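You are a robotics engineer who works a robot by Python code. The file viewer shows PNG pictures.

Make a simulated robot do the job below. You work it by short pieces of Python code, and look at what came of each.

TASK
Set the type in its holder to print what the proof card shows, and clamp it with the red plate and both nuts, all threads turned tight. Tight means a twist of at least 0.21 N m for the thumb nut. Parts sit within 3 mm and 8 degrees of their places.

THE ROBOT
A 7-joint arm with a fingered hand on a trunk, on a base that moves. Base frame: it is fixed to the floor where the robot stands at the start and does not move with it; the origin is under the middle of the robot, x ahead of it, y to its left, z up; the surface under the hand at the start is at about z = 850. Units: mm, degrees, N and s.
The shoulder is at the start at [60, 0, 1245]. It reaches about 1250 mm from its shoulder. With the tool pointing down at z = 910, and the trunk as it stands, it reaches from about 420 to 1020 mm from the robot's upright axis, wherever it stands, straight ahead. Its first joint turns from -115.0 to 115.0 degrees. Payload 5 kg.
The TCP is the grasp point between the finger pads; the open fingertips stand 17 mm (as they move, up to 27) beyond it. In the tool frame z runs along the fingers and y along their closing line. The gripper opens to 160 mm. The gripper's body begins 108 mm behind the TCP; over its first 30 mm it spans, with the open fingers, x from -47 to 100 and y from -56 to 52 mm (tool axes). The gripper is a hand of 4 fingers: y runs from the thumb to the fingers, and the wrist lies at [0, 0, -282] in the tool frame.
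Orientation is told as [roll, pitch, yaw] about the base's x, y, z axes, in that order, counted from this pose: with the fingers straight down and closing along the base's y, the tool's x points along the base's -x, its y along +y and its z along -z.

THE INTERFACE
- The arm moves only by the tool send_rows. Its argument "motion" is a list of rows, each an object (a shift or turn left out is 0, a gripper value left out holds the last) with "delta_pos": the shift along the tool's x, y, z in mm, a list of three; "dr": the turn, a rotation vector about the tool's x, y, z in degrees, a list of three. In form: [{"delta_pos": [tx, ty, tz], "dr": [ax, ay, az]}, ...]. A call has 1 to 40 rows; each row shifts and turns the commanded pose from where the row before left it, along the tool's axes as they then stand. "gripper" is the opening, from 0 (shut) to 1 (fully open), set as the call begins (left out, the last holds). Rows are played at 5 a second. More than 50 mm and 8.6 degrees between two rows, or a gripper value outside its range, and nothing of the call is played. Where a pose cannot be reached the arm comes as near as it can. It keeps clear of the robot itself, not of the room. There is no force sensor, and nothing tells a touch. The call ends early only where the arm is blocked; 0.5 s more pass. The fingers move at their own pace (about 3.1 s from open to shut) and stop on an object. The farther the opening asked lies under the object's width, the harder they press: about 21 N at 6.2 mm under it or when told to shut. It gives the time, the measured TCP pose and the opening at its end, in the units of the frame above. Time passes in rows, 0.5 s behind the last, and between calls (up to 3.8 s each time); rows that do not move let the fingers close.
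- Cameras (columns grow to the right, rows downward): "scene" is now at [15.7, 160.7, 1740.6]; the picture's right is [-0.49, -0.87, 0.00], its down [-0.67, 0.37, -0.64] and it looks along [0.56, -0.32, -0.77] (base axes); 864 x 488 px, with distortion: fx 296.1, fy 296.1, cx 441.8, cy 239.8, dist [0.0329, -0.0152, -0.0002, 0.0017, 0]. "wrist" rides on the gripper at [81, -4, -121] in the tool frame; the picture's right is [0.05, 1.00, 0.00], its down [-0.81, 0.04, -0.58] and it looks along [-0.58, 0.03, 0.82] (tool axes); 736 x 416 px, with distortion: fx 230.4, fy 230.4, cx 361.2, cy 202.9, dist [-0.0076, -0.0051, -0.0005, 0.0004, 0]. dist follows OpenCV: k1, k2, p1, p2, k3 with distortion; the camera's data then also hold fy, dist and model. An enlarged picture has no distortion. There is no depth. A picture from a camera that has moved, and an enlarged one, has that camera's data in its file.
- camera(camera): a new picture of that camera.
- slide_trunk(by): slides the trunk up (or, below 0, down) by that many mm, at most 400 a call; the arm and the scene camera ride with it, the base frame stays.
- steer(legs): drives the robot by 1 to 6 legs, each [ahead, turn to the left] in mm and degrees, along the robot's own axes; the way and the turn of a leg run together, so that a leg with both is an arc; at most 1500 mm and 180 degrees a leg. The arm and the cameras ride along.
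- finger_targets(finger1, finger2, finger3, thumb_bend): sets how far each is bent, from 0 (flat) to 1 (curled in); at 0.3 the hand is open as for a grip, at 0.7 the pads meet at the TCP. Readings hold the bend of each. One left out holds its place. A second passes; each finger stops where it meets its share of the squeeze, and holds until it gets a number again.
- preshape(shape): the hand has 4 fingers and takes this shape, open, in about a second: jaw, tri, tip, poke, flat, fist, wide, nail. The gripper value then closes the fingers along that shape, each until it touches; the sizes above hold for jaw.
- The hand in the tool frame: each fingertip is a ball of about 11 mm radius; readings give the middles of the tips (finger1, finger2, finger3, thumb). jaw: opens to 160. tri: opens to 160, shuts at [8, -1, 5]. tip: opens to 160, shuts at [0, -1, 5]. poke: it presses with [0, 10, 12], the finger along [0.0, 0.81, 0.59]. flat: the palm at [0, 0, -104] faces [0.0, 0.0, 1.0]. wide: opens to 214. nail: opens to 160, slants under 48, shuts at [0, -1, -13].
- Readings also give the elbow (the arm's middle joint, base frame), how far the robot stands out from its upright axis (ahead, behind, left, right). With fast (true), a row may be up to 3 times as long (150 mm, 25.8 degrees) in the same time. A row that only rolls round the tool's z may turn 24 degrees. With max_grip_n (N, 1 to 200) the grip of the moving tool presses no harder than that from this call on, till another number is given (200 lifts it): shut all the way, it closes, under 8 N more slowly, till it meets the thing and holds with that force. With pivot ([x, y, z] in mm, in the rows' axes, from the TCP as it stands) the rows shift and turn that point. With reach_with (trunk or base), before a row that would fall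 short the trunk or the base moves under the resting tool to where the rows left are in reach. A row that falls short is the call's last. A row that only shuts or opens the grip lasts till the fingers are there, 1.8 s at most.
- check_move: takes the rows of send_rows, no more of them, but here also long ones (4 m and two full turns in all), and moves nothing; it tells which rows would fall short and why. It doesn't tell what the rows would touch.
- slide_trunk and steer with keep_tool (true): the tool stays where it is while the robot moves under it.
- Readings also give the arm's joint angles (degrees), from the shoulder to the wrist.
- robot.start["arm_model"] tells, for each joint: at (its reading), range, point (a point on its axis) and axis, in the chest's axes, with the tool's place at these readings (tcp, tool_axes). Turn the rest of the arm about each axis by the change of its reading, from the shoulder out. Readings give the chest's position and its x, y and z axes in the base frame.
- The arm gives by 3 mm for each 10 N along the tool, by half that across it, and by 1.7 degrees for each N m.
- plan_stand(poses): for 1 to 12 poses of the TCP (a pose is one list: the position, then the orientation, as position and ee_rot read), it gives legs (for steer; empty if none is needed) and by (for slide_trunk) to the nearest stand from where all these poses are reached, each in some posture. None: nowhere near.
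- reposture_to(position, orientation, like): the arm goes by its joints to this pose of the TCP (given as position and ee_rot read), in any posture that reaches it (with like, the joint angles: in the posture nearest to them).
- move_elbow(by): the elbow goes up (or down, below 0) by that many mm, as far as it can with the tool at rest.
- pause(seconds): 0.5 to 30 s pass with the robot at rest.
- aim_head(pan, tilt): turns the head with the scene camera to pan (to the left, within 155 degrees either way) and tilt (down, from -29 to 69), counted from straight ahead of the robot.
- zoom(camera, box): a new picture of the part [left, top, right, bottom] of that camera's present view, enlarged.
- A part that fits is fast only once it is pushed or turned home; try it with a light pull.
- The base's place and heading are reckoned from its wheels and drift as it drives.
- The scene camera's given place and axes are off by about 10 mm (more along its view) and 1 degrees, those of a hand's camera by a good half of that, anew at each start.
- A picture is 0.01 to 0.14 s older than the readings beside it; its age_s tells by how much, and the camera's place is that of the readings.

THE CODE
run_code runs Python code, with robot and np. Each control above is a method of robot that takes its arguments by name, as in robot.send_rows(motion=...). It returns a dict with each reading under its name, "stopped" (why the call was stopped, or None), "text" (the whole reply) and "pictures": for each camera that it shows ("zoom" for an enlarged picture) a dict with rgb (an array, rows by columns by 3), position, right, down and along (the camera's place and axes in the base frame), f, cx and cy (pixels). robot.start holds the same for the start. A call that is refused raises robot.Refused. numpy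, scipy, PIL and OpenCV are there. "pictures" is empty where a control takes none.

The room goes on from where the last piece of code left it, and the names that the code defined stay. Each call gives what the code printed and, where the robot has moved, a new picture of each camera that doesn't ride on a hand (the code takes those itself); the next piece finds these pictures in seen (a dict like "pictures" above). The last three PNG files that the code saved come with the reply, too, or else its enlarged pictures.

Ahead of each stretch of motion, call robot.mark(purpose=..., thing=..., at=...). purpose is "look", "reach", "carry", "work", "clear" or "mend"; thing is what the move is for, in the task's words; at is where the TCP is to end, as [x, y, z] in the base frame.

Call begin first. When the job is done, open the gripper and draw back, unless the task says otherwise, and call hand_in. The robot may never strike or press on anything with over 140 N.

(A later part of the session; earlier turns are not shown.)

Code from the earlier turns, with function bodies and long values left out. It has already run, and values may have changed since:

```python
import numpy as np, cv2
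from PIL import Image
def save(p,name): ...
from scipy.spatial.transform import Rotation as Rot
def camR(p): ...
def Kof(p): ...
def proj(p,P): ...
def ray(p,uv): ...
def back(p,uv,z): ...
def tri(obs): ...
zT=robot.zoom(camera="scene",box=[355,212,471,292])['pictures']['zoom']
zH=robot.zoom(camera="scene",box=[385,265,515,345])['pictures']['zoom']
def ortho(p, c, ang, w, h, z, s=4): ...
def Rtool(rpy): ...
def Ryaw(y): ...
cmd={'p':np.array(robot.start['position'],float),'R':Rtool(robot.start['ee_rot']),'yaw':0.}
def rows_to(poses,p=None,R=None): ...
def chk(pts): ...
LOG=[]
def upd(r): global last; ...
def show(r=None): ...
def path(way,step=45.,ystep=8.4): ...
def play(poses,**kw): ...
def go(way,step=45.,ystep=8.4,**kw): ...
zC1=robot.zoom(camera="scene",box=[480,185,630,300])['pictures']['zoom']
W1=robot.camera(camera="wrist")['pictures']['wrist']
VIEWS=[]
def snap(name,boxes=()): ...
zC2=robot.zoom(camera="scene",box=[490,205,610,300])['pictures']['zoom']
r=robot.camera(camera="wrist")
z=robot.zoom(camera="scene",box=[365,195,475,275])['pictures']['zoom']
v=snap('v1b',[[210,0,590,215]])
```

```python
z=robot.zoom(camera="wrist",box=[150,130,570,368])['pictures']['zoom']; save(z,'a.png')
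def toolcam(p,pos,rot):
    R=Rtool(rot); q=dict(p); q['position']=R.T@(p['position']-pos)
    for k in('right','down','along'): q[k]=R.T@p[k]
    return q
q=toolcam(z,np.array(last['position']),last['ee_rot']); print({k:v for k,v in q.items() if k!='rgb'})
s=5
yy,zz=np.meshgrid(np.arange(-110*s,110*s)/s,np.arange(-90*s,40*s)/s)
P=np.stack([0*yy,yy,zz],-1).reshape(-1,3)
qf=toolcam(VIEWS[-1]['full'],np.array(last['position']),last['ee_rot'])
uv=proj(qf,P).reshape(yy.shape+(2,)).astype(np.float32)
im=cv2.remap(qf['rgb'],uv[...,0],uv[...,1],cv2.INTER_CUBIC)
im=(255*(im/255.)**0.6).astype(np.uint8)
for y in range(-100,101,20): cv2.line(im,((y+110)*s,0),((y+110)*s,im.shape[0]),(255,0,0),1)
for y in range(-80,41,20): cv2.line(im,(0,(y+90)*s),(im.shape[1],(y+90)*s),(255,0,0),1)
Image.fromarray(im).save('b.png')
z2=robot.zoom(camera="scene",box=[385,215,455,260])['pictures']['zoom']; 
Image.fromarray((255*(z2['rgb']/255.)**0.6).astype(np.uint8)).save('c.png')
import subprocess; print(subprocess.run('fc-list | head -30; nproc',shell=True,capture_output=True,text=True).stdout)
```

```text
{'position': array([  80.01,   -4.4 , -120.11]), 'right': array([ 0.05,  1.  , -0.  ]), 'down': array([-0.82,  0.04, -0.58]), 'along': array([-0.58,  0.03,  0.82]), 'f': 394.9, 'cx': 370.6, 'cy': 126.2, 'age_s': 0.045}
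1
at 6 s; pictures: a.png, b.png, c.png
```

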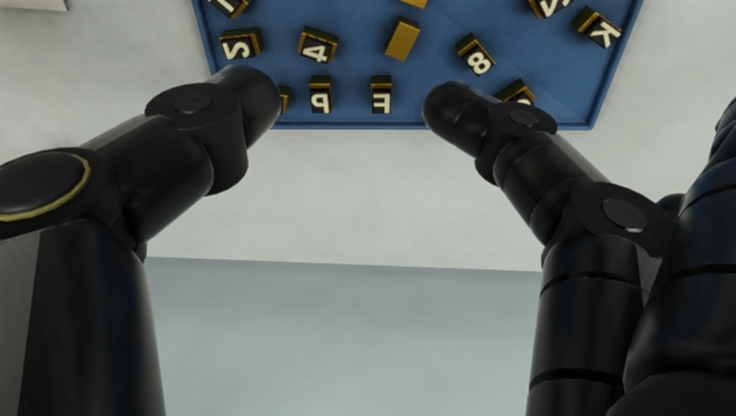

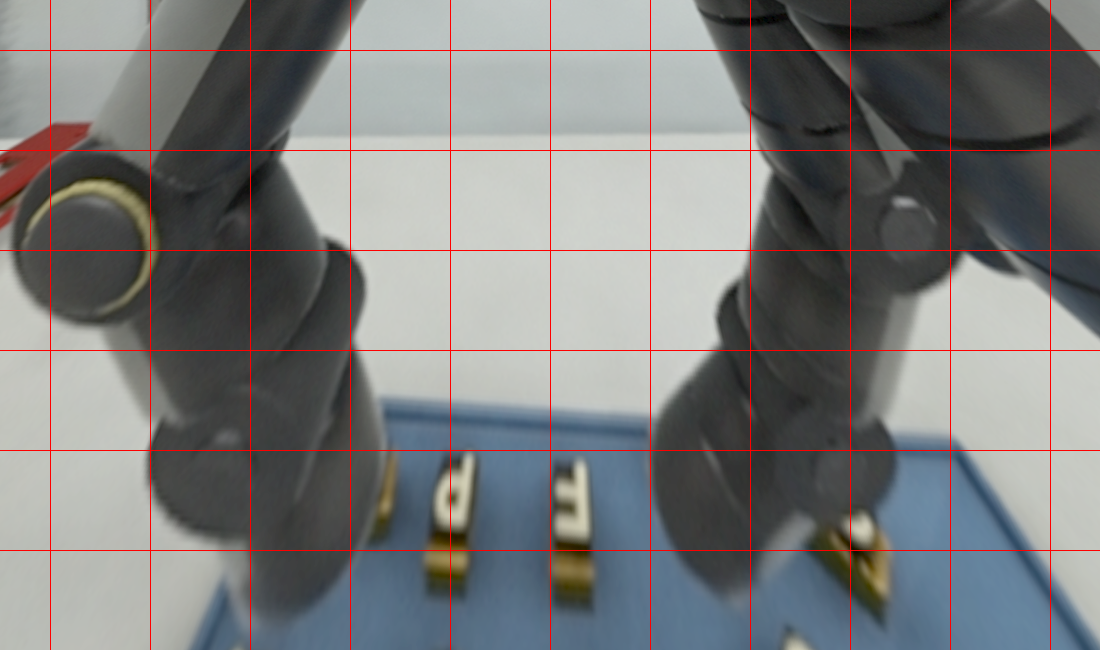

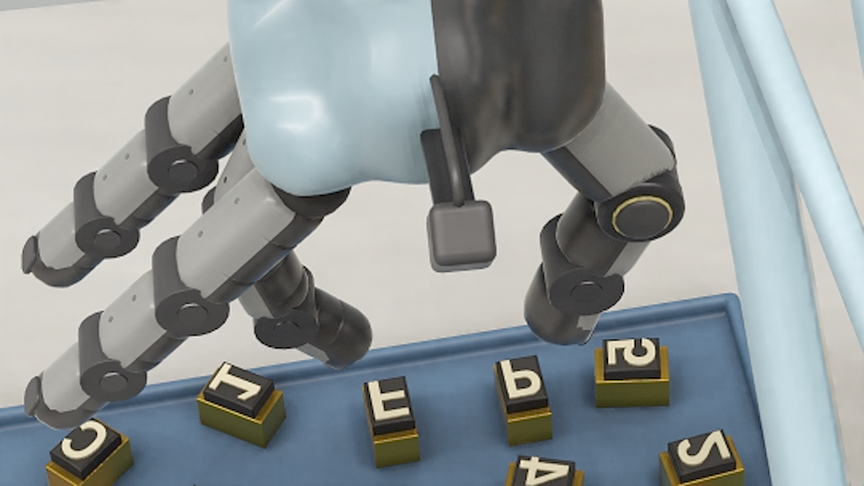

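```python
zv=VIEWS[-1]['z'][0]
px={'3':(92,70),'D':(212,92),'7':(306,75),'L':(393,150),'R':(497,106),'O':(609,99),'G':(221,213),'E':(429,227),'2a':(492,255),'K':(545,291),'T':(124,249),'2b':(143,308),'4':(229,310),'8':(409,321),'P':(235,365),'F':(301,365),
    'b1':(334,243),'b2':(326,298),'b3':(578,200)}
POS={k:back(zv,u,872 if k[0]=='b' else 878)[0] for k,u in px.items()}
for k in POS: print(k,POS[k])
def wzoom(full,P,half=62):
    u,v=proj(full,P)[0]
    hw,hh=half,half*416/736
    u=np.clip(u,hw,736-hw);v=np.clip(v,hh,416-hh)
    return robot.zoom(camera="wrist",box=[int(round(u-hw)),int(round(v-hh)),int(round(u+hw)),int(round(v+hh))])['pictures']['zoom']
v=VIEWS[-1]; v['zz']={}
for k in POS: v['zz'][k]=wzoom(v['full'],POS[k])
def sheet(ims,nc):
    h,w=ims[0].shape[:2]; nr=-(-len(ims)//nc); o=np.zeros((nr*h,nc*w,3),np.uint8)
    for i,m in enumerate(ims): o[i//nc*h:(i//nc+1)*h,i%nc*w:(i%nc+1)*w]=m
    return o
Image.fromarray(sheet([ortho(v['zz'][k],POS[k],-21,56,56,POS[k][2],5) for k in POS],5)).save('a.png')
save(v['zz']['7'],'b.png'); save(v['zz']['3'],'c.png')
```

```text
3 [ 521.72 -207.17  878.  ]
D [ 551.92 -147.56  878.  ]
7 [561.2  -94.12 878.  ]
L [613.13 -54.42 878.  ]
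R [609.72   7.13 878.  ]
O [626.37  68.67 878.  ]
G [ 613.92 -168.88  878.  ]
E [665.64 -39.76 878.  ]
2a [698.22  -0.68 878.  ]
K [737.45  34.6  878.  ]
T [ 614.71 -241.98  878.  ]
2b [ 657.74 -251.33  878.  ]
4 [ 679.31 -190.74  878.  ]
8 [730.46 -63.76 878.  ]
P [ 725.5  -204.93  878.  ]
F [ 742.26 -153.8   878.  ]
b1 [ 657.81 -103.05  872.  ]
b2 [ 695.35 -119.26  872.  ]
b3 [681.05  57.55 872.  ]
at 6 s; pictures: a.png, b.png, c.png
```

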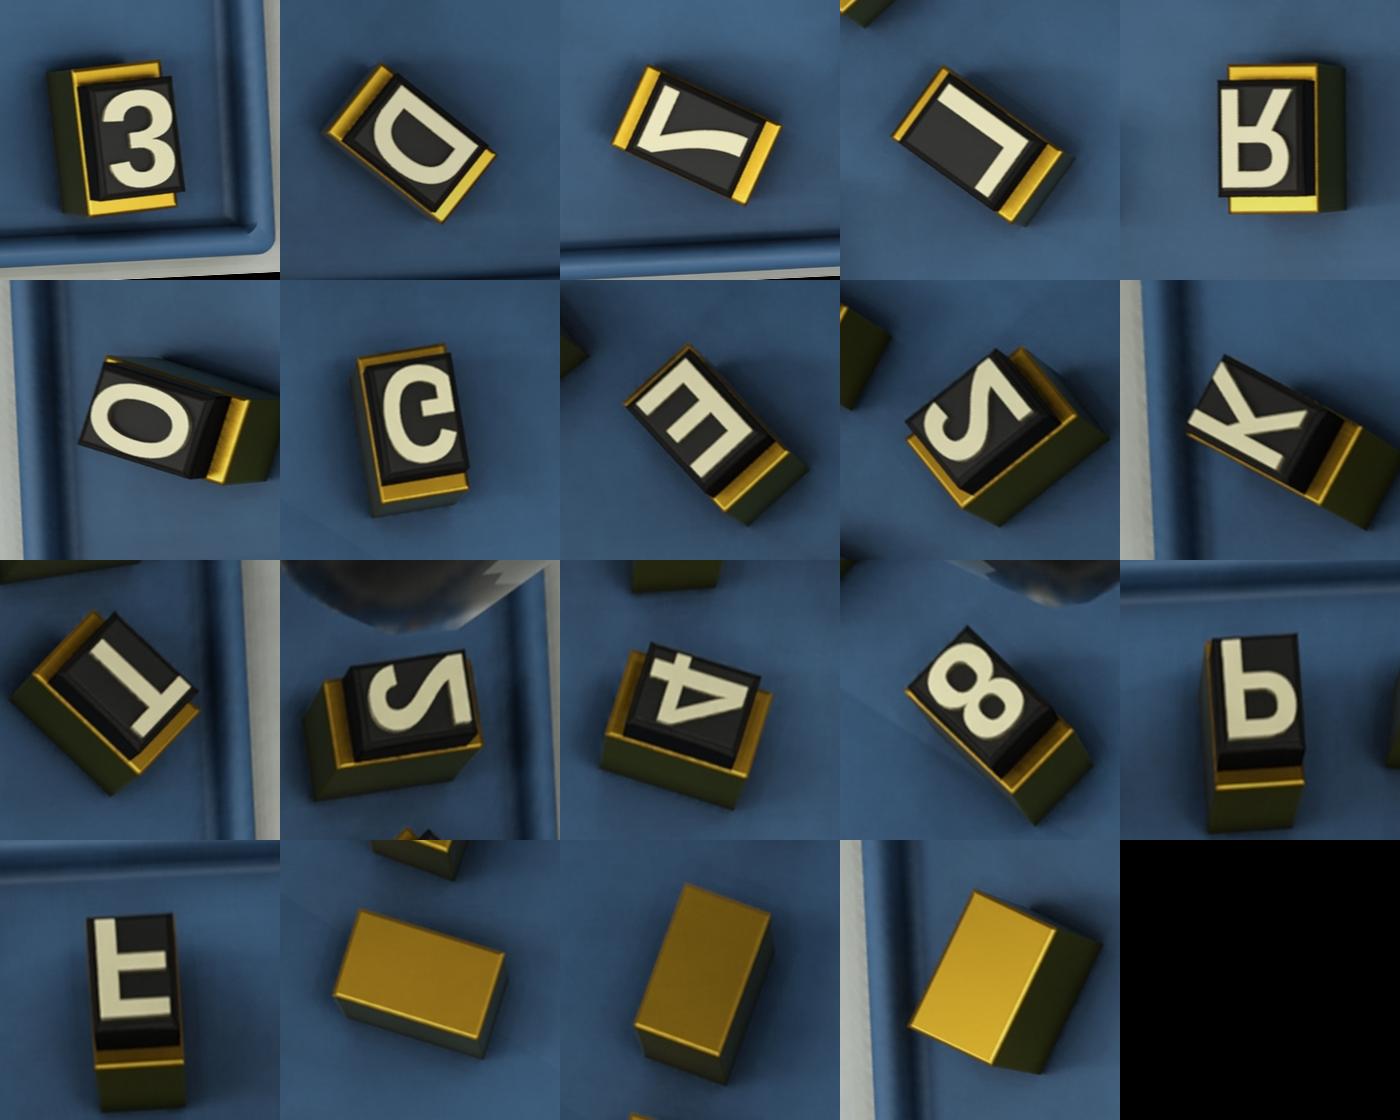

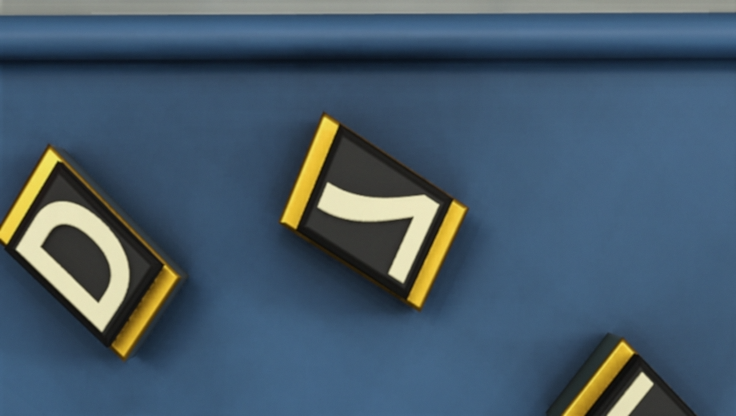

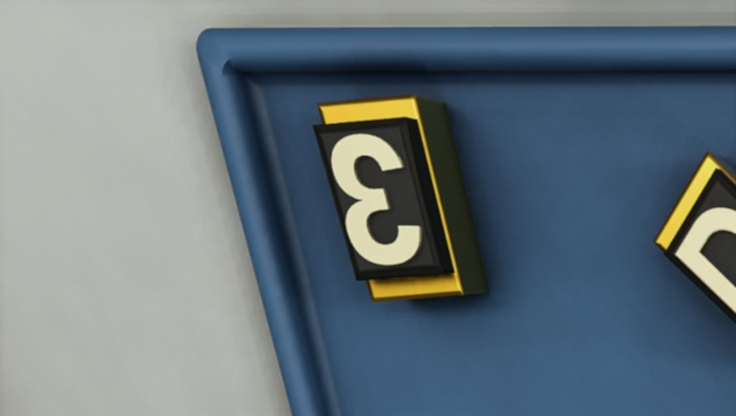

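```python
from scipy.optimize import least_squares, minimize
from scipy.ndimage import map_coordinates, gaussian_filter
DIM=dict(L=30.,W=18.,H=18.,l=23.,w=17.,H2=24.)
def box_edges(a,b,z0,z1,skipbottom=False):
    # local: x = toward the letter's top (length a), y = width b. returns list (P,Q,n1,n2)
    E=[];ex,ey,ez=np.eye(3)
    for s in(-1,1):
        for z,nz in((z1,1),(z0,-1)):
            if nz<0 and skipbottom: continue
            E.append(([-a/2,s*b/2,z],[a/2,s*b/2,z],s*ey,nz*ez)); E.append(([s*a/2,-b/2,z],[s*a/2,b/2,z],s*ex,nz*ez))
        for t in(-1,1): E.append(([s*a/2,t*b/2,z0],[s*a/2,t*b/2,z1],s*ex,t*ey))
    return E
def hitbox(P,C,lo,hi):
    d=C-P; d=np.where(abs(d)<1e-9,1e-9,d); t1=(lo-P)/d;t2=(hi-P)/d
    tn=np.minimum(t1,t2).max(1);tf=np.maximum(t1,t2).min(1)
    return (tf>np.maximum(tn,0))
def type_pts(D,blank,Cl,n=14,sil_only=False):
    E=[(e,0) for e in box_edges(D['L'],D['W'],0,D['H'])]
    if not blank: E+=[(e,1) for e in box_edges(D['l'],D['w'],D['H'],D['H2'])]
    out=[]
    for i,((P,Q,n1,n2),b) in enumerate(E):
        for t in np.linspace(.1,.9,n): out.append((np.array(P)*(1-t)+np.array(Q)*t,np.subtract(Q,P),n1,n2,b,i))
    P=np.array([o[0] for o in out]);T=np.array([o[1] for o in out]);T=T/np.linalg.norm(T,axis=1)[:,None]
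    if Cl is None: return P,T
    n1=np.array([o[2] for o in out]);n2=np.array([o[3] for o in out]);b=np.array([o[4] for o in out])
    v=Cl-P; v/=np.linalg.norm(v,axis=1)[:,None]
    f1=(n1*v).sum(1);f2=(n2*v).sum(1)
    vis=(f1>0)|(f2>0)
    e=.05
    vis&=~hitbox(P,Cl,np.array([-D['L']/2+e,-D['W']/2+e,e]),np.array([D['L']/2-e,D['W']/2-e,D['H']-e]))
    if not blank:
        vis&=~hitbox(P,Cl,np.array([-D['l']/2+e,-D['w']/2+e,D['H']+e]),np.array([D['l']/2-e,D['w']/2-e,D['H2']-e]))
        inner=(f1>0)&(f2>0)
        vis&=~((b==1)&inner)      # black on black
    if sil_only: vis&=~((f1>0)&(f2>0))
    return P,T,vis
def edge_search(p,X,T,rng,sig=1.2):
    if '_f' not in p: p['_f']=np.stack([gaussian_filter((p['rgb'][...,c]/255.)**0.6,sig) for c in range(3)],0).astype(np.float32)
    uv=proj(p,X);t=proj(p,X+T*.3)-uv;t/=np.linalg.norm(t,axis=1)[:,None]+1e-9;nn=np.c_[-t[:,1],t[:,0]]
    s=np.arange(-rng-1,rng+1.01,.5)
    prof=0
    for o in(-2,0,2):
        Q=uv[:,None,:]+nn[:,None,:]*s[None,:,None]+o*t[:,None,:]
        prof=prof+np.stack([map_coordinates(p['_f'][c],[Q[...,1],Q[...,0]],order=1,mode='nearest') for c in range(3)],-1)/3
    g=np.linalg.norm(prof[:,2:]-prof[:,:-2],axis=-1);ss=s[1:-1]
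    gw=g*np.exp(-.5*(ss/(rng*.8))**2)
    i=np.clip(gw.argmax(1),1,len(ss)-2);k=np.arange(len(i))
    a,b,c=g[k,i-1],g[k,i],g[k,i+1];den=a-2*b+c
    d=ss[i]+.5*np.clip(np.where(den<-1e-9,.5*(a-c)/np.minimum(den,-1e-9),0),-1,1)
    h,w=p['rgb'].shape[:2]
    ok=(b>.008)&(uv[:,0]>4)&(uv[:,0]<w-5)&(uv[:,1]>4)&(uv[:,1]<h-5)
    return uv+nn*d[:,None],nn,ok
def Rz(a): return Rot.from_euler('z',a,degrees=True).as_matrix()
def fit_flat(p,x0,blank,D=None,rngs=(12,8,5,3,3)):
    """x0: x,y,heading,zfloor ; z fixed"""
    D=D or DIM; x=np.array(x0,float)
    for rng in rngs:
        R=Rz(x[2]);t=np.array([x[0],x[1],x[3]])
        P,T,vis=type_pts(D,blank,R.T@(p['position']-t));P=P[vis];T=T[vis]
        m,nn,ok=edge_search(p,P@R.T+t,T@R.T,rng)
        f=lambda q:((proj(p,P@Rz(q[2]).T+[q[0],q[1],x[3]])-m)*nn).sum(1)[ok]
        s=least_squares(f,x[:3],loss='cauchy',f_scale=max(1,rng/4)); x[:3]=s.x
    return x,np.median(abs(s.fun)),(vis,m,nn,ok)
def overlay(p,X,m=None,crop=True,sc=2,size=None):
    im=cv2.resize((255*(p['rgb']/255.)**.7).astype(np.uint8),None,fx=sc,fy=sc,interpolation=cv2.INTER_CUBIC);uv=(proj(p,X)+.5)*sc-.5
    for u in uv: cv2.circle(im,(int(round(u[0])),int(round(u[1]))),1,(255,0,0),-1)
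    if m is not None:
        for u in (m+.5)*sc-.5: cv2.circle(im,(int(round(u[0])),int(round(u[1]))),1,(0,255,0),-1)
    if size:
        c=(uv.min(0)+uv.max(0))/2; r=max(uv.max(0)-uv.min(0))*.6
        M=np.array([[size/2/r,0,size/2-c[0]*size/2/r],[0,size/2/r,size/2-c[1]*size/2/r]]); im=cv2.warpAffine(im,M,(size,size))
    return im
tt={'3':274,'D':141,'7':155,'L':143,'R':270,'O':163,'G':278,'E':133,'2a':222,'K':149,'T':-45,'2b':187,'4':-17,'8':132,'P':271,'F':270,'b1':163,'b2':70,'b3':63}
PC={k:np.array([POS[k][0],POS[k][1],tt[k]-111,854.]) for k in POS}
v=VIEWS[-1]
for it in range(3):
    obs={}
    for k in POS:
        PC[k],e,obs[k]=fit_flat(v['zz'][k],PC[k],k[0]=='b',rngs=(14,10,6) if it==0 else (6,4))
    keys=list(POS);dk=list(DIM)
    def f(q):
        D=dict(zip(dk,q[:6]));o=[];Pb={b:type_pts(D,b,None)[0] for b in(False,True)}
        for i,k in enumerate(keys):
            vis,m,nn,ok=obs[k];x=q[6+3*i:9+3*i]
            o.append(((proj(v['zz'][k],Pb[k[0]=='b'][vis]@Rz(x[2]).T+[x[0],x[1],854])-m)*nn).sum(1)[ok])
        return np.concatenate(o)
    s=least_squares(f,np.r_[list(DIM.values()),np.concatenate([PC[k][:3] for k in keys])],loss='cauchy',f_scale=1.5,max_nfev=12)
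    DIM=dict(zip(dk,s.x[:6]));print({k:round(float(x),2) for k,x in DIM.items()},np.median(abs(s.fun)))
    for i,k in enumerate(keys): PC[k][:3]=s.x[6+3*i:9+3*i]
def typeX(p,x,blank):
    R=Rz(x[2]);t=np.array([x[0],x[1],x[3]]);P,T,vis=type_pts(DIM,blank,R.T@(p['position']-t));return P[vis]@R.T+t
Image.fromarray(sheet([overlay(v['zz'][k],typeX(v['zz'][k],PC[k],k[0]=='b'),size=300) for k in POS],5)).save('a.png')
for k in PC: print(k,PC[k])
```

```text
{'L': 30.05, 'W': 17.77, 'H': 17.94, 'l': 23.38, 'w': 17.14, 'H2': 23.39} 0.7982043541835498
{'L': 30.11, 'W': 17.78, 'H': 17.94, 'l': 23.38, 'w': 17.18, 'H2': 23.37} 0.6686542836392139
{'L': 30.11, 'W': 17.79, 'H': 17.94, 'l': 23.37, 'w': 17.18, 'H2': 23.37} 0.6574675171655887
3 [ 522.37 -206.55  165.36  854.  ]
D [ 551.78 -146.89   30.24  854.  ]
7 [562.36 -93.49  44.73 854.  ]
L [613.6  -52.46  33.01 854.  ]
R [610.12   6.84 159.44 854.  ]
O [625.89  67.5   51.18 854.  ]
G [ 614.88 -168.87  168.65  854.  ]
E [665.2  -37.99  26.74 854.  ]
2a [699.02  -0.13 108.16 854.  ]
K [738.08  35.34  40.33 854.  ]
T [ 616.43 -242.34 -155.05  854.  ]
2b [ 658.45 -250.27   78.19  854.  ]
4 [ 680.1  -189.57 -128.4   854.  ]
8 [731.35 -64.11  23.92 854.  ]
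P [ 726.63 -206.39  157.11  854.  ]
F [ 744.15 -152.92  162.62  854.  ]
b1 [ 659.04 -103.17   52.03  854.  ]
b2 [ 697.18 -120.37  -40.22  854.  ]
b3 [681.19  57.15 -44.67 854.  ]
at 6 s; pictures: a.png
```

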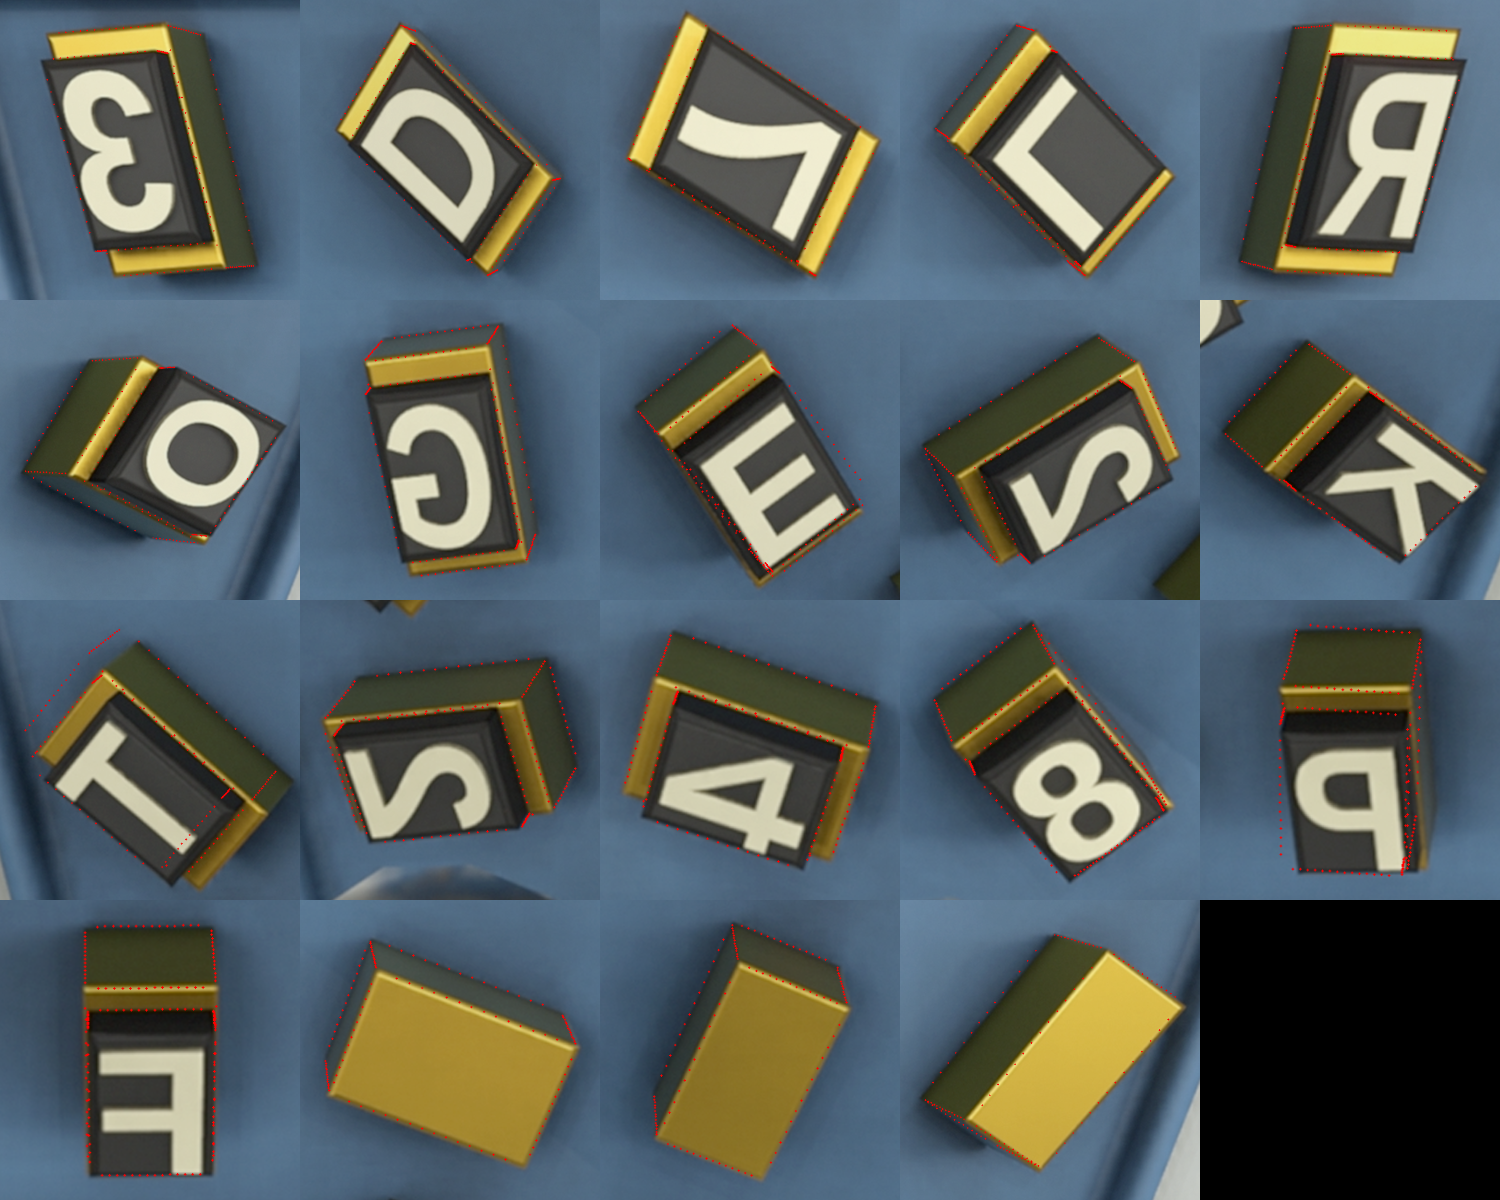

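```python
def grad_imgs(p,sig=1.5):
    key='_g%g'%sig
    if key not in p:
        im=((p['rgb']/255.)**.6).astype(np.float32)
        im=cv2.GaussianBlur(im,(0,0),sig)
        p[key]=(cv2.Sobel(im,cv2.CV_32F,1,0)/8,cv2.Sobel(im,cv2.CV_32F,0,1)/8)
    return p[key]
def score_pts(p,X,T,sig=1.5,cap=.03):
    gx,gy=grad_imgs(p,sig);uv=proj(p,X);t=proj(p,X+T*.3)-uv;t/=np.linalg.norm(t,axis=1)[:,None]+1e-9
    h,w=gx.shape[:2];u=np.clip(np.round(uv[:,0]).astype(int),0,w-1);v_=np.clip(np.round(uv[:,1]).astype(int),0,h-1)
    g=np.linalg.norm(-gx[v_,u]*t[:,1:2]+gy[v_,u]*t[:,0:1],axis=1)
    return np.sqrt(np.minimum(g,cap)/cap)
def fit_piece(p,x0,blank,span=3.,aspan=6,D=None):
    D=D or DIM;x0=np.array(x0,float);R=Rz(x0[2]);t=np.array([x0[0],x0[1],x0[3]])
    P,T,vis=type_pts(D,blank,R.T@(p['position']-t),n=8);P=P[vis];T=T[vis]
    mmpx=np.linalg.norm(p['position']-t)/p['f']; st=.5; sig=max(1.,round(.3/mmpx*2)/2)
    g=np.arange(-span,span+.01,st);G=np.array([[a,b,0] for a in g for b in g]);c=[]
    for da in np.arange(-aspan,aspan+.1,2):
        R=Rz(x0[2]+da);X=(P@R.T+t)[None]+G[:,None];s=score_pts(p,X.reshape(-1,3),np.tile(T@R.T,(len(G),1)),sig).reshape(len(G),-1).mean(1)
        i=s.argmax();c.append((s[i],x0+[G[i,0],G[i,1],da,0]))
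    s,x=max(c,key=lambda a:a[0]);r=max(2.5,.7/mmpx)
    x,e,o=fit_flat(p,x,blank,D,rngs=(r,r,max(2,r*.6)))
    return x,s,e*mmpx
v=VIEWS[-1]
for k in POS:
    x,s,e=fit_piece(v['zz'][k],[POS[k][0]+.5,POS[k][1],tt[k]-111,854],k[0]=='b'); print(k,x,round(s,2),round(e,2),x[:3]-PC[k][:3]); PC[k]=x
# scene camera correction from glyph centres
spx={'3':(681,304),'D':(571,309),'7':(484,333),'L':(384,302),'R':(294,345),'O':(188,369),'G':(551,225),'E':(327,251),'2a':(246,239),'K':(169,219),'T':(650,179),'2b':(628,130),'4':(533,145),'8':(320,165),'P':(517,88),'F':(436,101)}
def pert(p,d):
    q={k:v for k,v in p.items()};R=Rot.from_rotvec(d[3:],degrees=True).as_matrix()
    q['position']=p['position']+d[:3]
    for k in('right','down','along'): q[k]=R@p[k]
    return q
X=np.array([[PC[k][0],PC[k][1],877.5] for k in spx]);U=np.array(list(spx.values()),float)
s=least_squares(lambda d:np.r_[(proj(pert(zT,d),X)-U).ravel()/1.5,d[:3]/10,d[3:]/1],np.zeros(6));dS=s.x;print(dS,abs(s.fun[:-6]).max())
zTc=pert(zT,dS);zHc=pert(zH,dS)
for k,u,t_ in(('C',(247,126),47),('1',(342,92),-37),('5',(585,74),176)):
    P=back(zTc,u,877.5)[0];PC[k],s,e=fit_piece(zTc,[P[0],P[1],t_-111,854],False);print(k,PC[k],s,e)
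Image.fromarray(sheet([overlay(v['zz'].get(k,zTc),typeX(v['zz'].get(k,zTc),PC[k],k[0]=='b'),size=250,sc=3) for k in PC],6)).save('a.png')
print('tray',back(zTc,[[116,122],[650,44],[746,350],[132,456]],860))
print('rims',back(zHc,[[217,175],[565,129],[580,193],[223,242],[227,267],[587,218],[604,288],[234,340]],868))
```

```text
3 [ 522.39 -206.56  165.29  854.  ] 0.99 0.12 [ 0.01 -0.01 -0.07]
D [ 551.8  -146.78   30.27  854.  ] 0.97 0.12 [0.01 0.11 0.03]
7 [562.35 -93.48  44.77 854.  ] 0.98 0.12 [-0.01  0.01  0.04]
L [613.61 -52.44  32.98 854.  ] 0.97 0.12 [ 0.01  0.01 -0.03]
R [610.07   6.62 159.14 854.  ] 0.99 0.22 [-0.05 -0.22 -0.3 ]
O [625.9   67.5   51.37 854.  ] 0.96 0.23 [0.01 0.01 0.19]
G [ 614.92 -168.68  167.01  854.  ] 0.94 0.15 [ 0.04  0.18 -1.64]
E [665.87 -38.95  21.7  854.  ] 0.98 0.14 [ 0.67 -0.96 -5.04]
2a [699.02  -0.13 108.16 854.  ] 0.98 0.14 [ 0. -0. -0.]
K [738.08  35.36  40.36 854.  ] 0.99 0.15 [0.   0.02 0.03]
T [ 618.99 -240.6  -154.79  854.  ] 0.87 0.1 [2.56 1.75 0.27]
2b [ 658.45 -250.29   78.17  854.  ] 0.98 0.09 [-0.   -0.02 -0.02]
4 [ 680.09 -189.56 -128.38  854.  ] 1.0 0.08 [-0.01  0.    0.02]
8 [731.39 -63.99  24.53 854.  ] 0.98 0.22 [0.04 0.12 0.61]
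P [ 726.97 -205.18  162.78  854.  ] 0.98 0.1 [0.34 1.21 5.66]
F [ 744.18 -152.88  162.83  854.  ] 1.0 0.09 [0.03 0.04 0.2 ]
b1 [ 659.01 -103.17   51.97  854.  ] 0.96 0.11 [-0.03  0.   -0.06]
b2 [ 697.18 -120.38  -40.36  854.  ] 0.96 0.13 [-0.   -0.01 -0.14]
b3 [681.2   57.14 -44.96 854.  ] 1.0 0.17 [ 0.01 -0.01 -0.29]
[-21.48   0.09  10.18  -0.65  -0.23  -0.86] 1.6332527961136332
C [784.83 -36.5  -65.01 854.  ] 0.9952936983053913 0.19204389557170648
1 [ 780.97 -102.6  -144.32  854.  ] 0.9935171714553493 0.16916909815781106
5 [ 715.57 -249.83   61.88  854.  ] 1.0 0.10634934747524147
tray [[ 847.72   33.28  860.  ]
 [ 733.93 -312.02  860.  ]
 [ 485.28 -229.4   860.  ]
 [ 598.48  115.15  860.  ]]
rims [[ 482.28  -24.54  868.  ]
 [ 410.45 -208.99  868.  ]
 [ 372.15 -193.19  868.  ]
 [ 443.74   -8.72  868.  ]
 [ 429.41   -3.85  868.  ]
 [ 357.41 -187.78  868.  ]
 [ 318.37 -172.    868.  ]
 [ 390.35   11.95  868.  ]]
at 6 s; pictures: a.png
```

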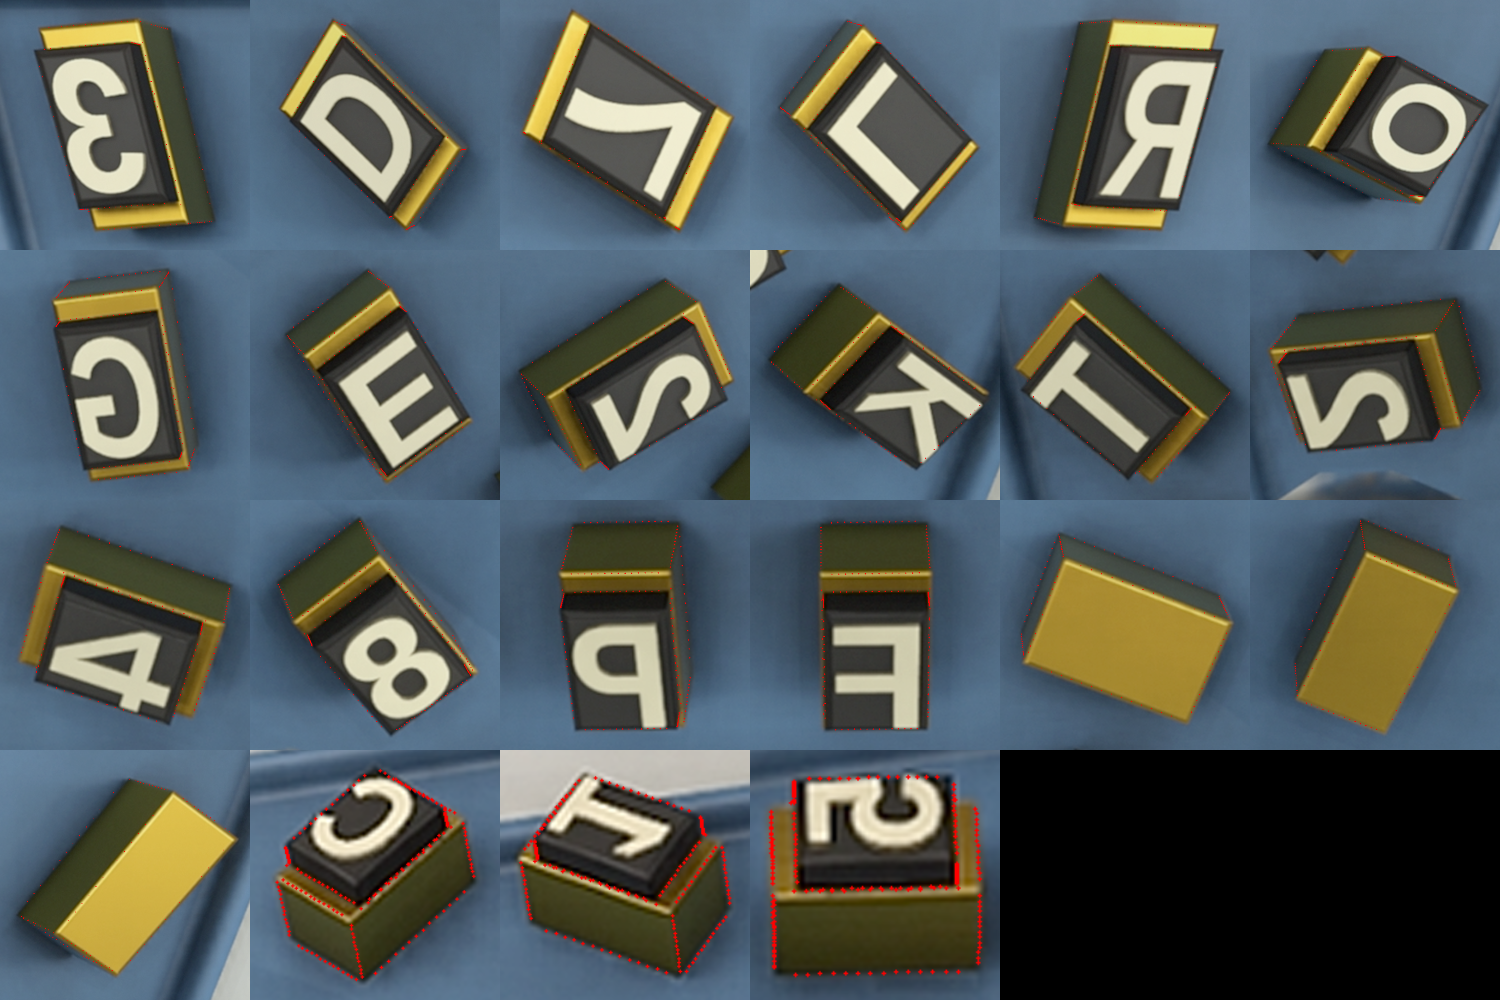

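```python
def sd_box(P,a,b,z0,z1):
    q=np.abs(P-[0,0,(z0+z1)/2])-[a/2,b/2,(z1-z0)/2]
    return np.linalg.norm(np.maximum(q,0),axis=1)+np.minimum(q.max(1),0)
def sd_piece(P,x,blank):
    Q=(P-[x[0],x[1],x[3]])@Rz(x[2]);d=sd_box(Q,30,18,0,18)
    return d if blank else np.minimum(d,sd_box(Q,23.5,17.3,18,24))
def hand_spheres(g,fa=42,ta=30):
    # local: x toward finger side, y lateral, z up from pinch-ball centre
    S={}
    t=np.linspace(0,30,11)[:,None]
    S['finger']=(np.array([g+11,0,0])+t*[np.sin(np.radians(fa)),0,np.cos(np.radians(fa))],11)
    S['thumb']=(np.array([-g-12,0,0])+t*[-np.sin(np.radians(ta)),0,np.cos(np.radians(ta))],12)
    S['outer']=(np.concatenate([np.array([123.5,s*30,20.5])+t*[-.6,0,.8] for s in(-1,1)]),11)
    return S
def clear(k,flip,g=18,hb=15,others=None):
    x=PC[k];R=Rz(x[2]+180*flip);out=[]
    for n,(P,r) in hand_spheres(g).items():
        Pw=P@R.T+[x[0],x[1],x[3]+hb]
        for o in (others if others is not None else PC):
            if o==k: continue
            d=sd_piece(Pw,PC[o],o[0]=='b').min()-r
            if d<3: out.append((n,o,round(float(d),1)))
    return out
for k in PC:
    if k in 'RGPF': continue
    print(k,'yaw',round((PC[k][2]-90+291)%360-291),clear(k,0),'| flip',clear(k,1))
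for P,Y in (([372,-88,950],-111),([372,-88,930],-111),([402,-10,950],-111),([345,-170,950],-111),([372,-88,880],-111),([365,-105,930],69),([365,-105,930],-291)):
    print(P,Y); chk([([600,-100,1000],-21),([600,-100,1000],(Y-21)/2),([600,-100,1000],Y),(P,Y)])
```

```text
3 yaw -285 [] | flip []
D yaw -60 [] | flip []
7 yaw -45 [('finger', 'L', 2.0), ('outer', 'R', 2.2), ('outer', 'E', 0.5)] | flip []
L yaw -57 [('finger', 'E', -3.9)] | flip [('finger', '7', 1.9), ('thumb', 'E', -4.2)]
O yaw -39 [] | flip []
E yaw -68 [('finger', '2a', -1.2), ('thumb', 'L', -7.4), ('outer', 'C', 1.2)] | flip [('finger', 'L', -8.4), ('thumb', '2a', -2.1), ('outer', '7', 1.6)]
2a yaw 18 [('finger', 'b3', -2.9)] | flip [('thumb', 'b3', -2.6), ('outer', '1', 1.1)]
K yaw -50 [('thumb', '2a', -5.8)] | flip [('finger', '2a', -7.0)]
T yaw -245 [('thumb', '2b', -3.6)] | flip [('finger', '2b', -2.7), ('outer', 'P', 2.5)]
2b yaw -12 [('finger', '4', 1.6)] | flip []
4 yaw -218 [] | flip [('outer', '8', 0.6), ('outer', '1', 0.5)]
8 yaw -65 [('finger', 'C', -0.4)] | flip [('thumb', 'C', 2.0)]
b1 yaw -38 [('outer', '2a', 2.5)] | flip []
b2 yaw -130 [('finger', 'F', -4.3), ('thumb', 'b1', -11.8)] | flip [('finger', 'b1', -10.3), ('thumb', 'F', -2.9)]
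b3 yaw -135 [] | flip []
C yaw -155 [] | flip []
1 yaw -234 [] | flip []
5 yaw -28 [('finger', 'P', -10.0)] | flip [('thumb', 'P', -9.5)]
[372, -88, 950] -111
every row is in reach
fingertips at the last pose, as now bent (base frame): [[499.0, -105.0, 964.0], [404.0, -100.0, 944.0], [478.0, -161.0, 964.0], [335.0, -74.0, 946.0]]
[372, -88, 930] -111
every row is in reach
fingertips at the last pose, as now bent (base frame): [[499.0, -105.0, 944.0], [404.0, -100.0, 924.0], [478.0, -161.0, 944.0], [335.0, -74.0, 926.0]]
[402, -10, 950] -111
every row is in reach
fingertips at the last pose, as now bent (base frame): [[529.0, -27.0, 964.0], [434.0, -22.0, 944.0], [508.0, -83.0, 964.0], [365.0, 4.0, 946.0]]
[345, -170, 950] -111
every row is in reach
fingertips at the last pose, as now bent (base frame): [[472.0, -187.0, 964.0], [377.0, -182.0, 944.0], [451.0, -243.0, 964.0], [308.0, -156.0, 946.0]]
[372, -88, 880] -111
every row is in reach
fingertips at the last pose, as now bent (base frame): [[499.0, -105.0, 894.0], [404.0, -100.0, 874.0], [478.0, -161.0, 894.0], [335.0, -74.0, 876.0]]
[365, -105, 930] 69
every row is in reach
fingertips at the last pose, as now bent (base frame): [[239.0, -89.0, 944.0], [335.0, -94.0, 924.0], [261.0, -33.0, 944.0], [404.0, -120.0, 926.0]]
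[365, -105, 930] -291
every row is in reach
fingertips at the last pose, as now bent (base frame): [[239.0, -89.0, 944.0], [335.0, -94.0, 924.0], [261.0, -33.0, 944.0], [404.0, -120.0, 926.0]]
at 6 s; pictures: scene
```

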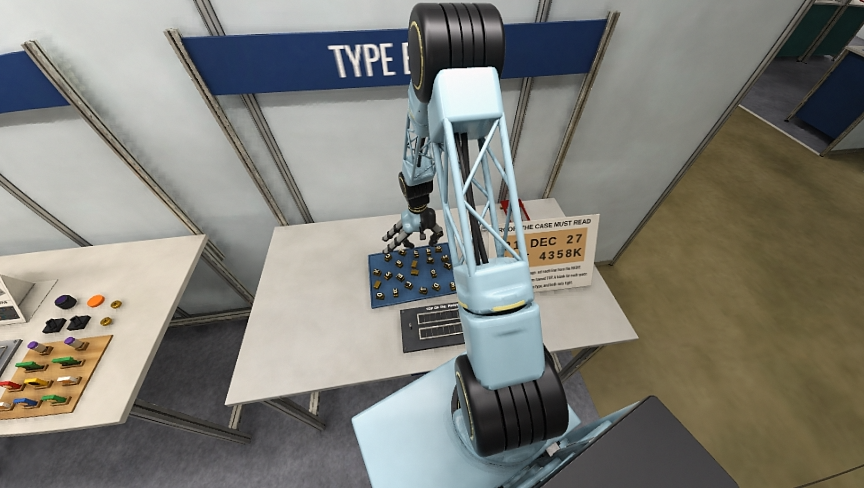

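```python
TILT=-2.5
cmd['tilt']=0.
def Rhand(y,t): return Ryaw(y)@Rot.from_euler('x',t,degrees=True).as_matrix()
def play(poses,tilt=None,**kw):
    t0=cmd['tilt'];t1=t0 if tilt is None else tilt;n=len(poses)
    rows=rows_to([(P,Rhand(Y,t0+(t1-t0)*(i+1)/n)) for i,(P,Y) in enumerate(poses)])
    r=robot.send_rows(motion=rows,**kw)
    cmd['p']=np.array(poses[-1][0],float);cmd['yaw']=poses[-1][1];cmd['tilt']=t1;cmd['R']=Rhand(cmd['yaw'],t1)
    upd(r); return r
robot.mark(purpose="reach",thing="type L",at=[613.6,-52.4,873])
r=go([([613.6,-52.4,950],33)],tilt=TILT,gripper=0.17); print(r['text'])
v=snap('hL'); save(v['full'],'a.png')
print({k:x for k,x in toolcam(v['full'],v['pos'],v['rot']).items() if k!='rgb'})
```

```text
clock: 8.1
position: [614.5, -52.1, 949.6]
ee_rot: [2.4, -0.2, 33.0]
grip_width: 27.3
shape: tip
bend: [0.02, 0.63, 0.01, 0.63]
fingertips: [[29.3, 123.8, -12.8], [-0.1, 23.7, 6.5], [-29.4, 124.7, -14.4], [-0.5, -25.7, 3.8]]
joint angles: [16.6, 52.5, 12.1, 115.5, -28.8, 16.0, -104.1]
elbow: [468.6, -109.0, 1664.3]
joints allow a turn about the tool's z of: [360.0, -100.0]
trunk travel left (down, up): [-750.0, 240.0]
robot x, y, heading: [0.4, 3.9, -0.0]
stands out: [681.0, 310.0, 350.0, 350.0]
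chest position: [-1.1, -0.3, 1395.5]
chest axes: [[1.0, 0.0, 0.0002], [0.0, 1.0, 0.0001], [-0.0002, -0.0001, 1.0]]
head pan, tilt: [-29.3, 49.9]
{'position': array([  81.48,   -4.82, -121.29]), 'right': array([0.05, 1.  , 0.  ]), 'down': array([-0.81,  0.04, -0.58]), 'along': array([-0.58,  0.03,  0.82]), 'f': 230.4, 'cx': 361.2, 'cy': 202.9, 'fy': 230.4, 'dist': array([-0.01, -0.01, -0.  ,  0.  ,  0.  ]), 'model': 'radial', 'age_s': 0.026}
at 8 s; pictures: scene, a.png
```

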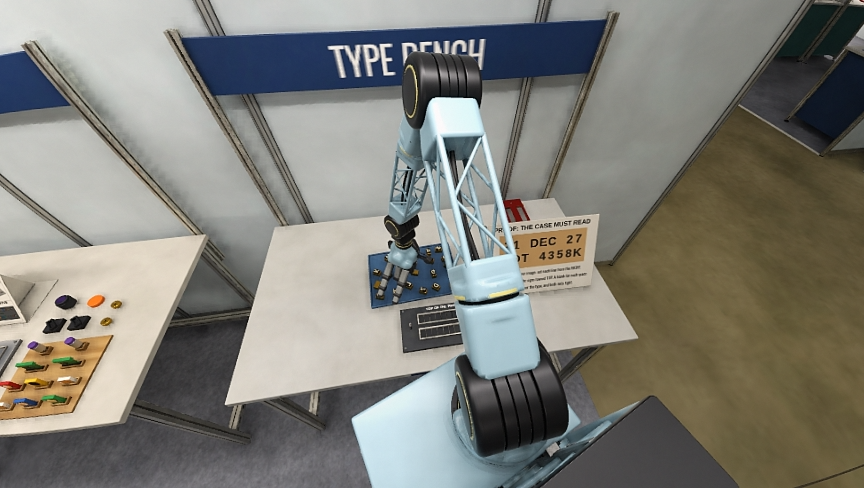

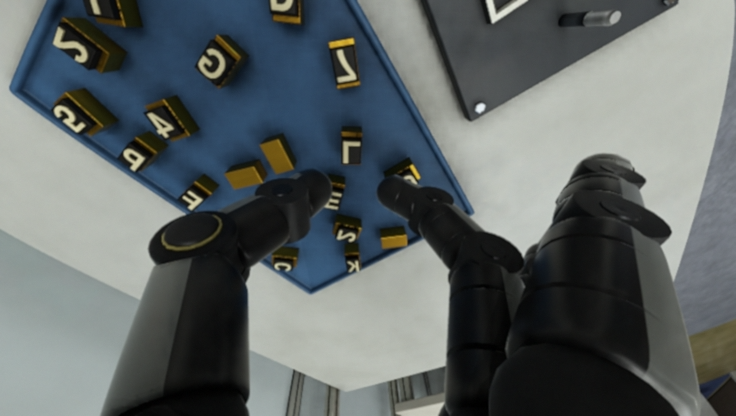

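```python
def glyph_uv(p,P,s=8,R=16):
    """centroid of the white glyph near P (on plane z=P[2]) -> pixel of p, area"""
    o=ortho(p,P,0,2*R,2*R,P[2],s).astype(float)
    wv=np.minimum(o[...,0],o[...,2]); top=np.percentile(wv,97)
    if top<110: return None
    m=(wv>(top+45)/2).astype(np.uint8)
    n,lab,st,c=cv2.connectedComponentsWithStats(m)
    cand=[i for i in range(1,n) if st[i,4]>25*s*s]
    if not cand: return None
    i=min(cand,key=lambda i:np.linalg.norm(c[i]-R*s))
    x,y,w,h,a=st[i]
    if x==0 or y==0 or x+w>=2*R*s or y+h>=2*R*s: return None
    ys,xs=np.nonzero(lab==i)
    Q=np.c_[P[0]-(ys-R*s)/s,P[1]-(xs-R*s)/s,0*xs+P[2]]
    uv=proj(p,Q);H,W=p['rgb'].shape[:2]
    if uv.min()<3 or uv[:,0].max()>W-4 or uv[:,1].max()>H-4: return None
    return proj(p,Q.mean(0))[0],a/s/s
def top(k): return np.array([PC[k][0],PC[k][1],PC[k][3]+(18 if k[0]=='b' else 24)])
def inview(full,P,m=15):
    c=(P-full['position'])@full['along']
    u,v_=proj(full,P)[0]; return c>50 and m<u<736-m and m<v_<416-m
v=VIEWS[-1]; v['zz']={k:wzoom(v['full'],top(k)) for k in PC if inview(v['full'],top(k))}
Image.fromarray(sheet([cv2.putText(ortho(v['zz'][k],top(k),-21,50,50,top(k)[2],5),k,(5,25),0,.8,(255,0,0),2) for k in v['zz']],6)).save('a.png')
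for w in VIEWS[-2:]:
    w['g']={}
    for k in w['zz']:
        if k[0]=='b': continue
        g=glyph_uv(w['zz'][k],top(k))
        if g: w['g'][k]=g
    print(w['name'],{k:(back(w['zz'][k],g[0],878)[0][:2].round(1).tolist(),round(g[1])) for k,g in w['g'].items()})
zF=robot.zoom(camera="wrist",box=[290,150,430,229])['pictures']['zoom']; v['zF']=zF
Image.fromarray(cv2.resize((255*(zF['rgb']/255.)**.6).astype(np.uint8),None,fx=2,fy=2,interpolation=cv2.INTER_CUBIC)).save('b.png')
```

```text
v1b {'3': ([522.0, -208.1], 142), 'D': ([552.1, -147.6], 158), '7': ([563.9, -91.8], 107), 'L': ([613.6, -55.9], 110), 'R': ([610.0, 8.7], 162), 'O': ([626.4, 68.8], 140), 'G': ([615.5, -169.2], 143), 'E': ([667.1, -39.9], 167), '2a': ([699.9, -0.1], 147), 'K': ([738.2, 37.7], 140), 'T': ([617.0, -243.0], 101), '2b': ([658.7, -251.8], 145), '4': ([681.5, -190.2], 132), '8': ([732.6, -63.6], 173), 'P': ([726.8, -204.0], 151), 'F': ([744.4, -151.0], 143)}
hL {'R': ([608.7, 6.6], 53), 'G': ([620.5, -175.6], 143), 'E': ([664.0, -44.1], 30)}
at 8 s; pictures: a.png, b.png
```

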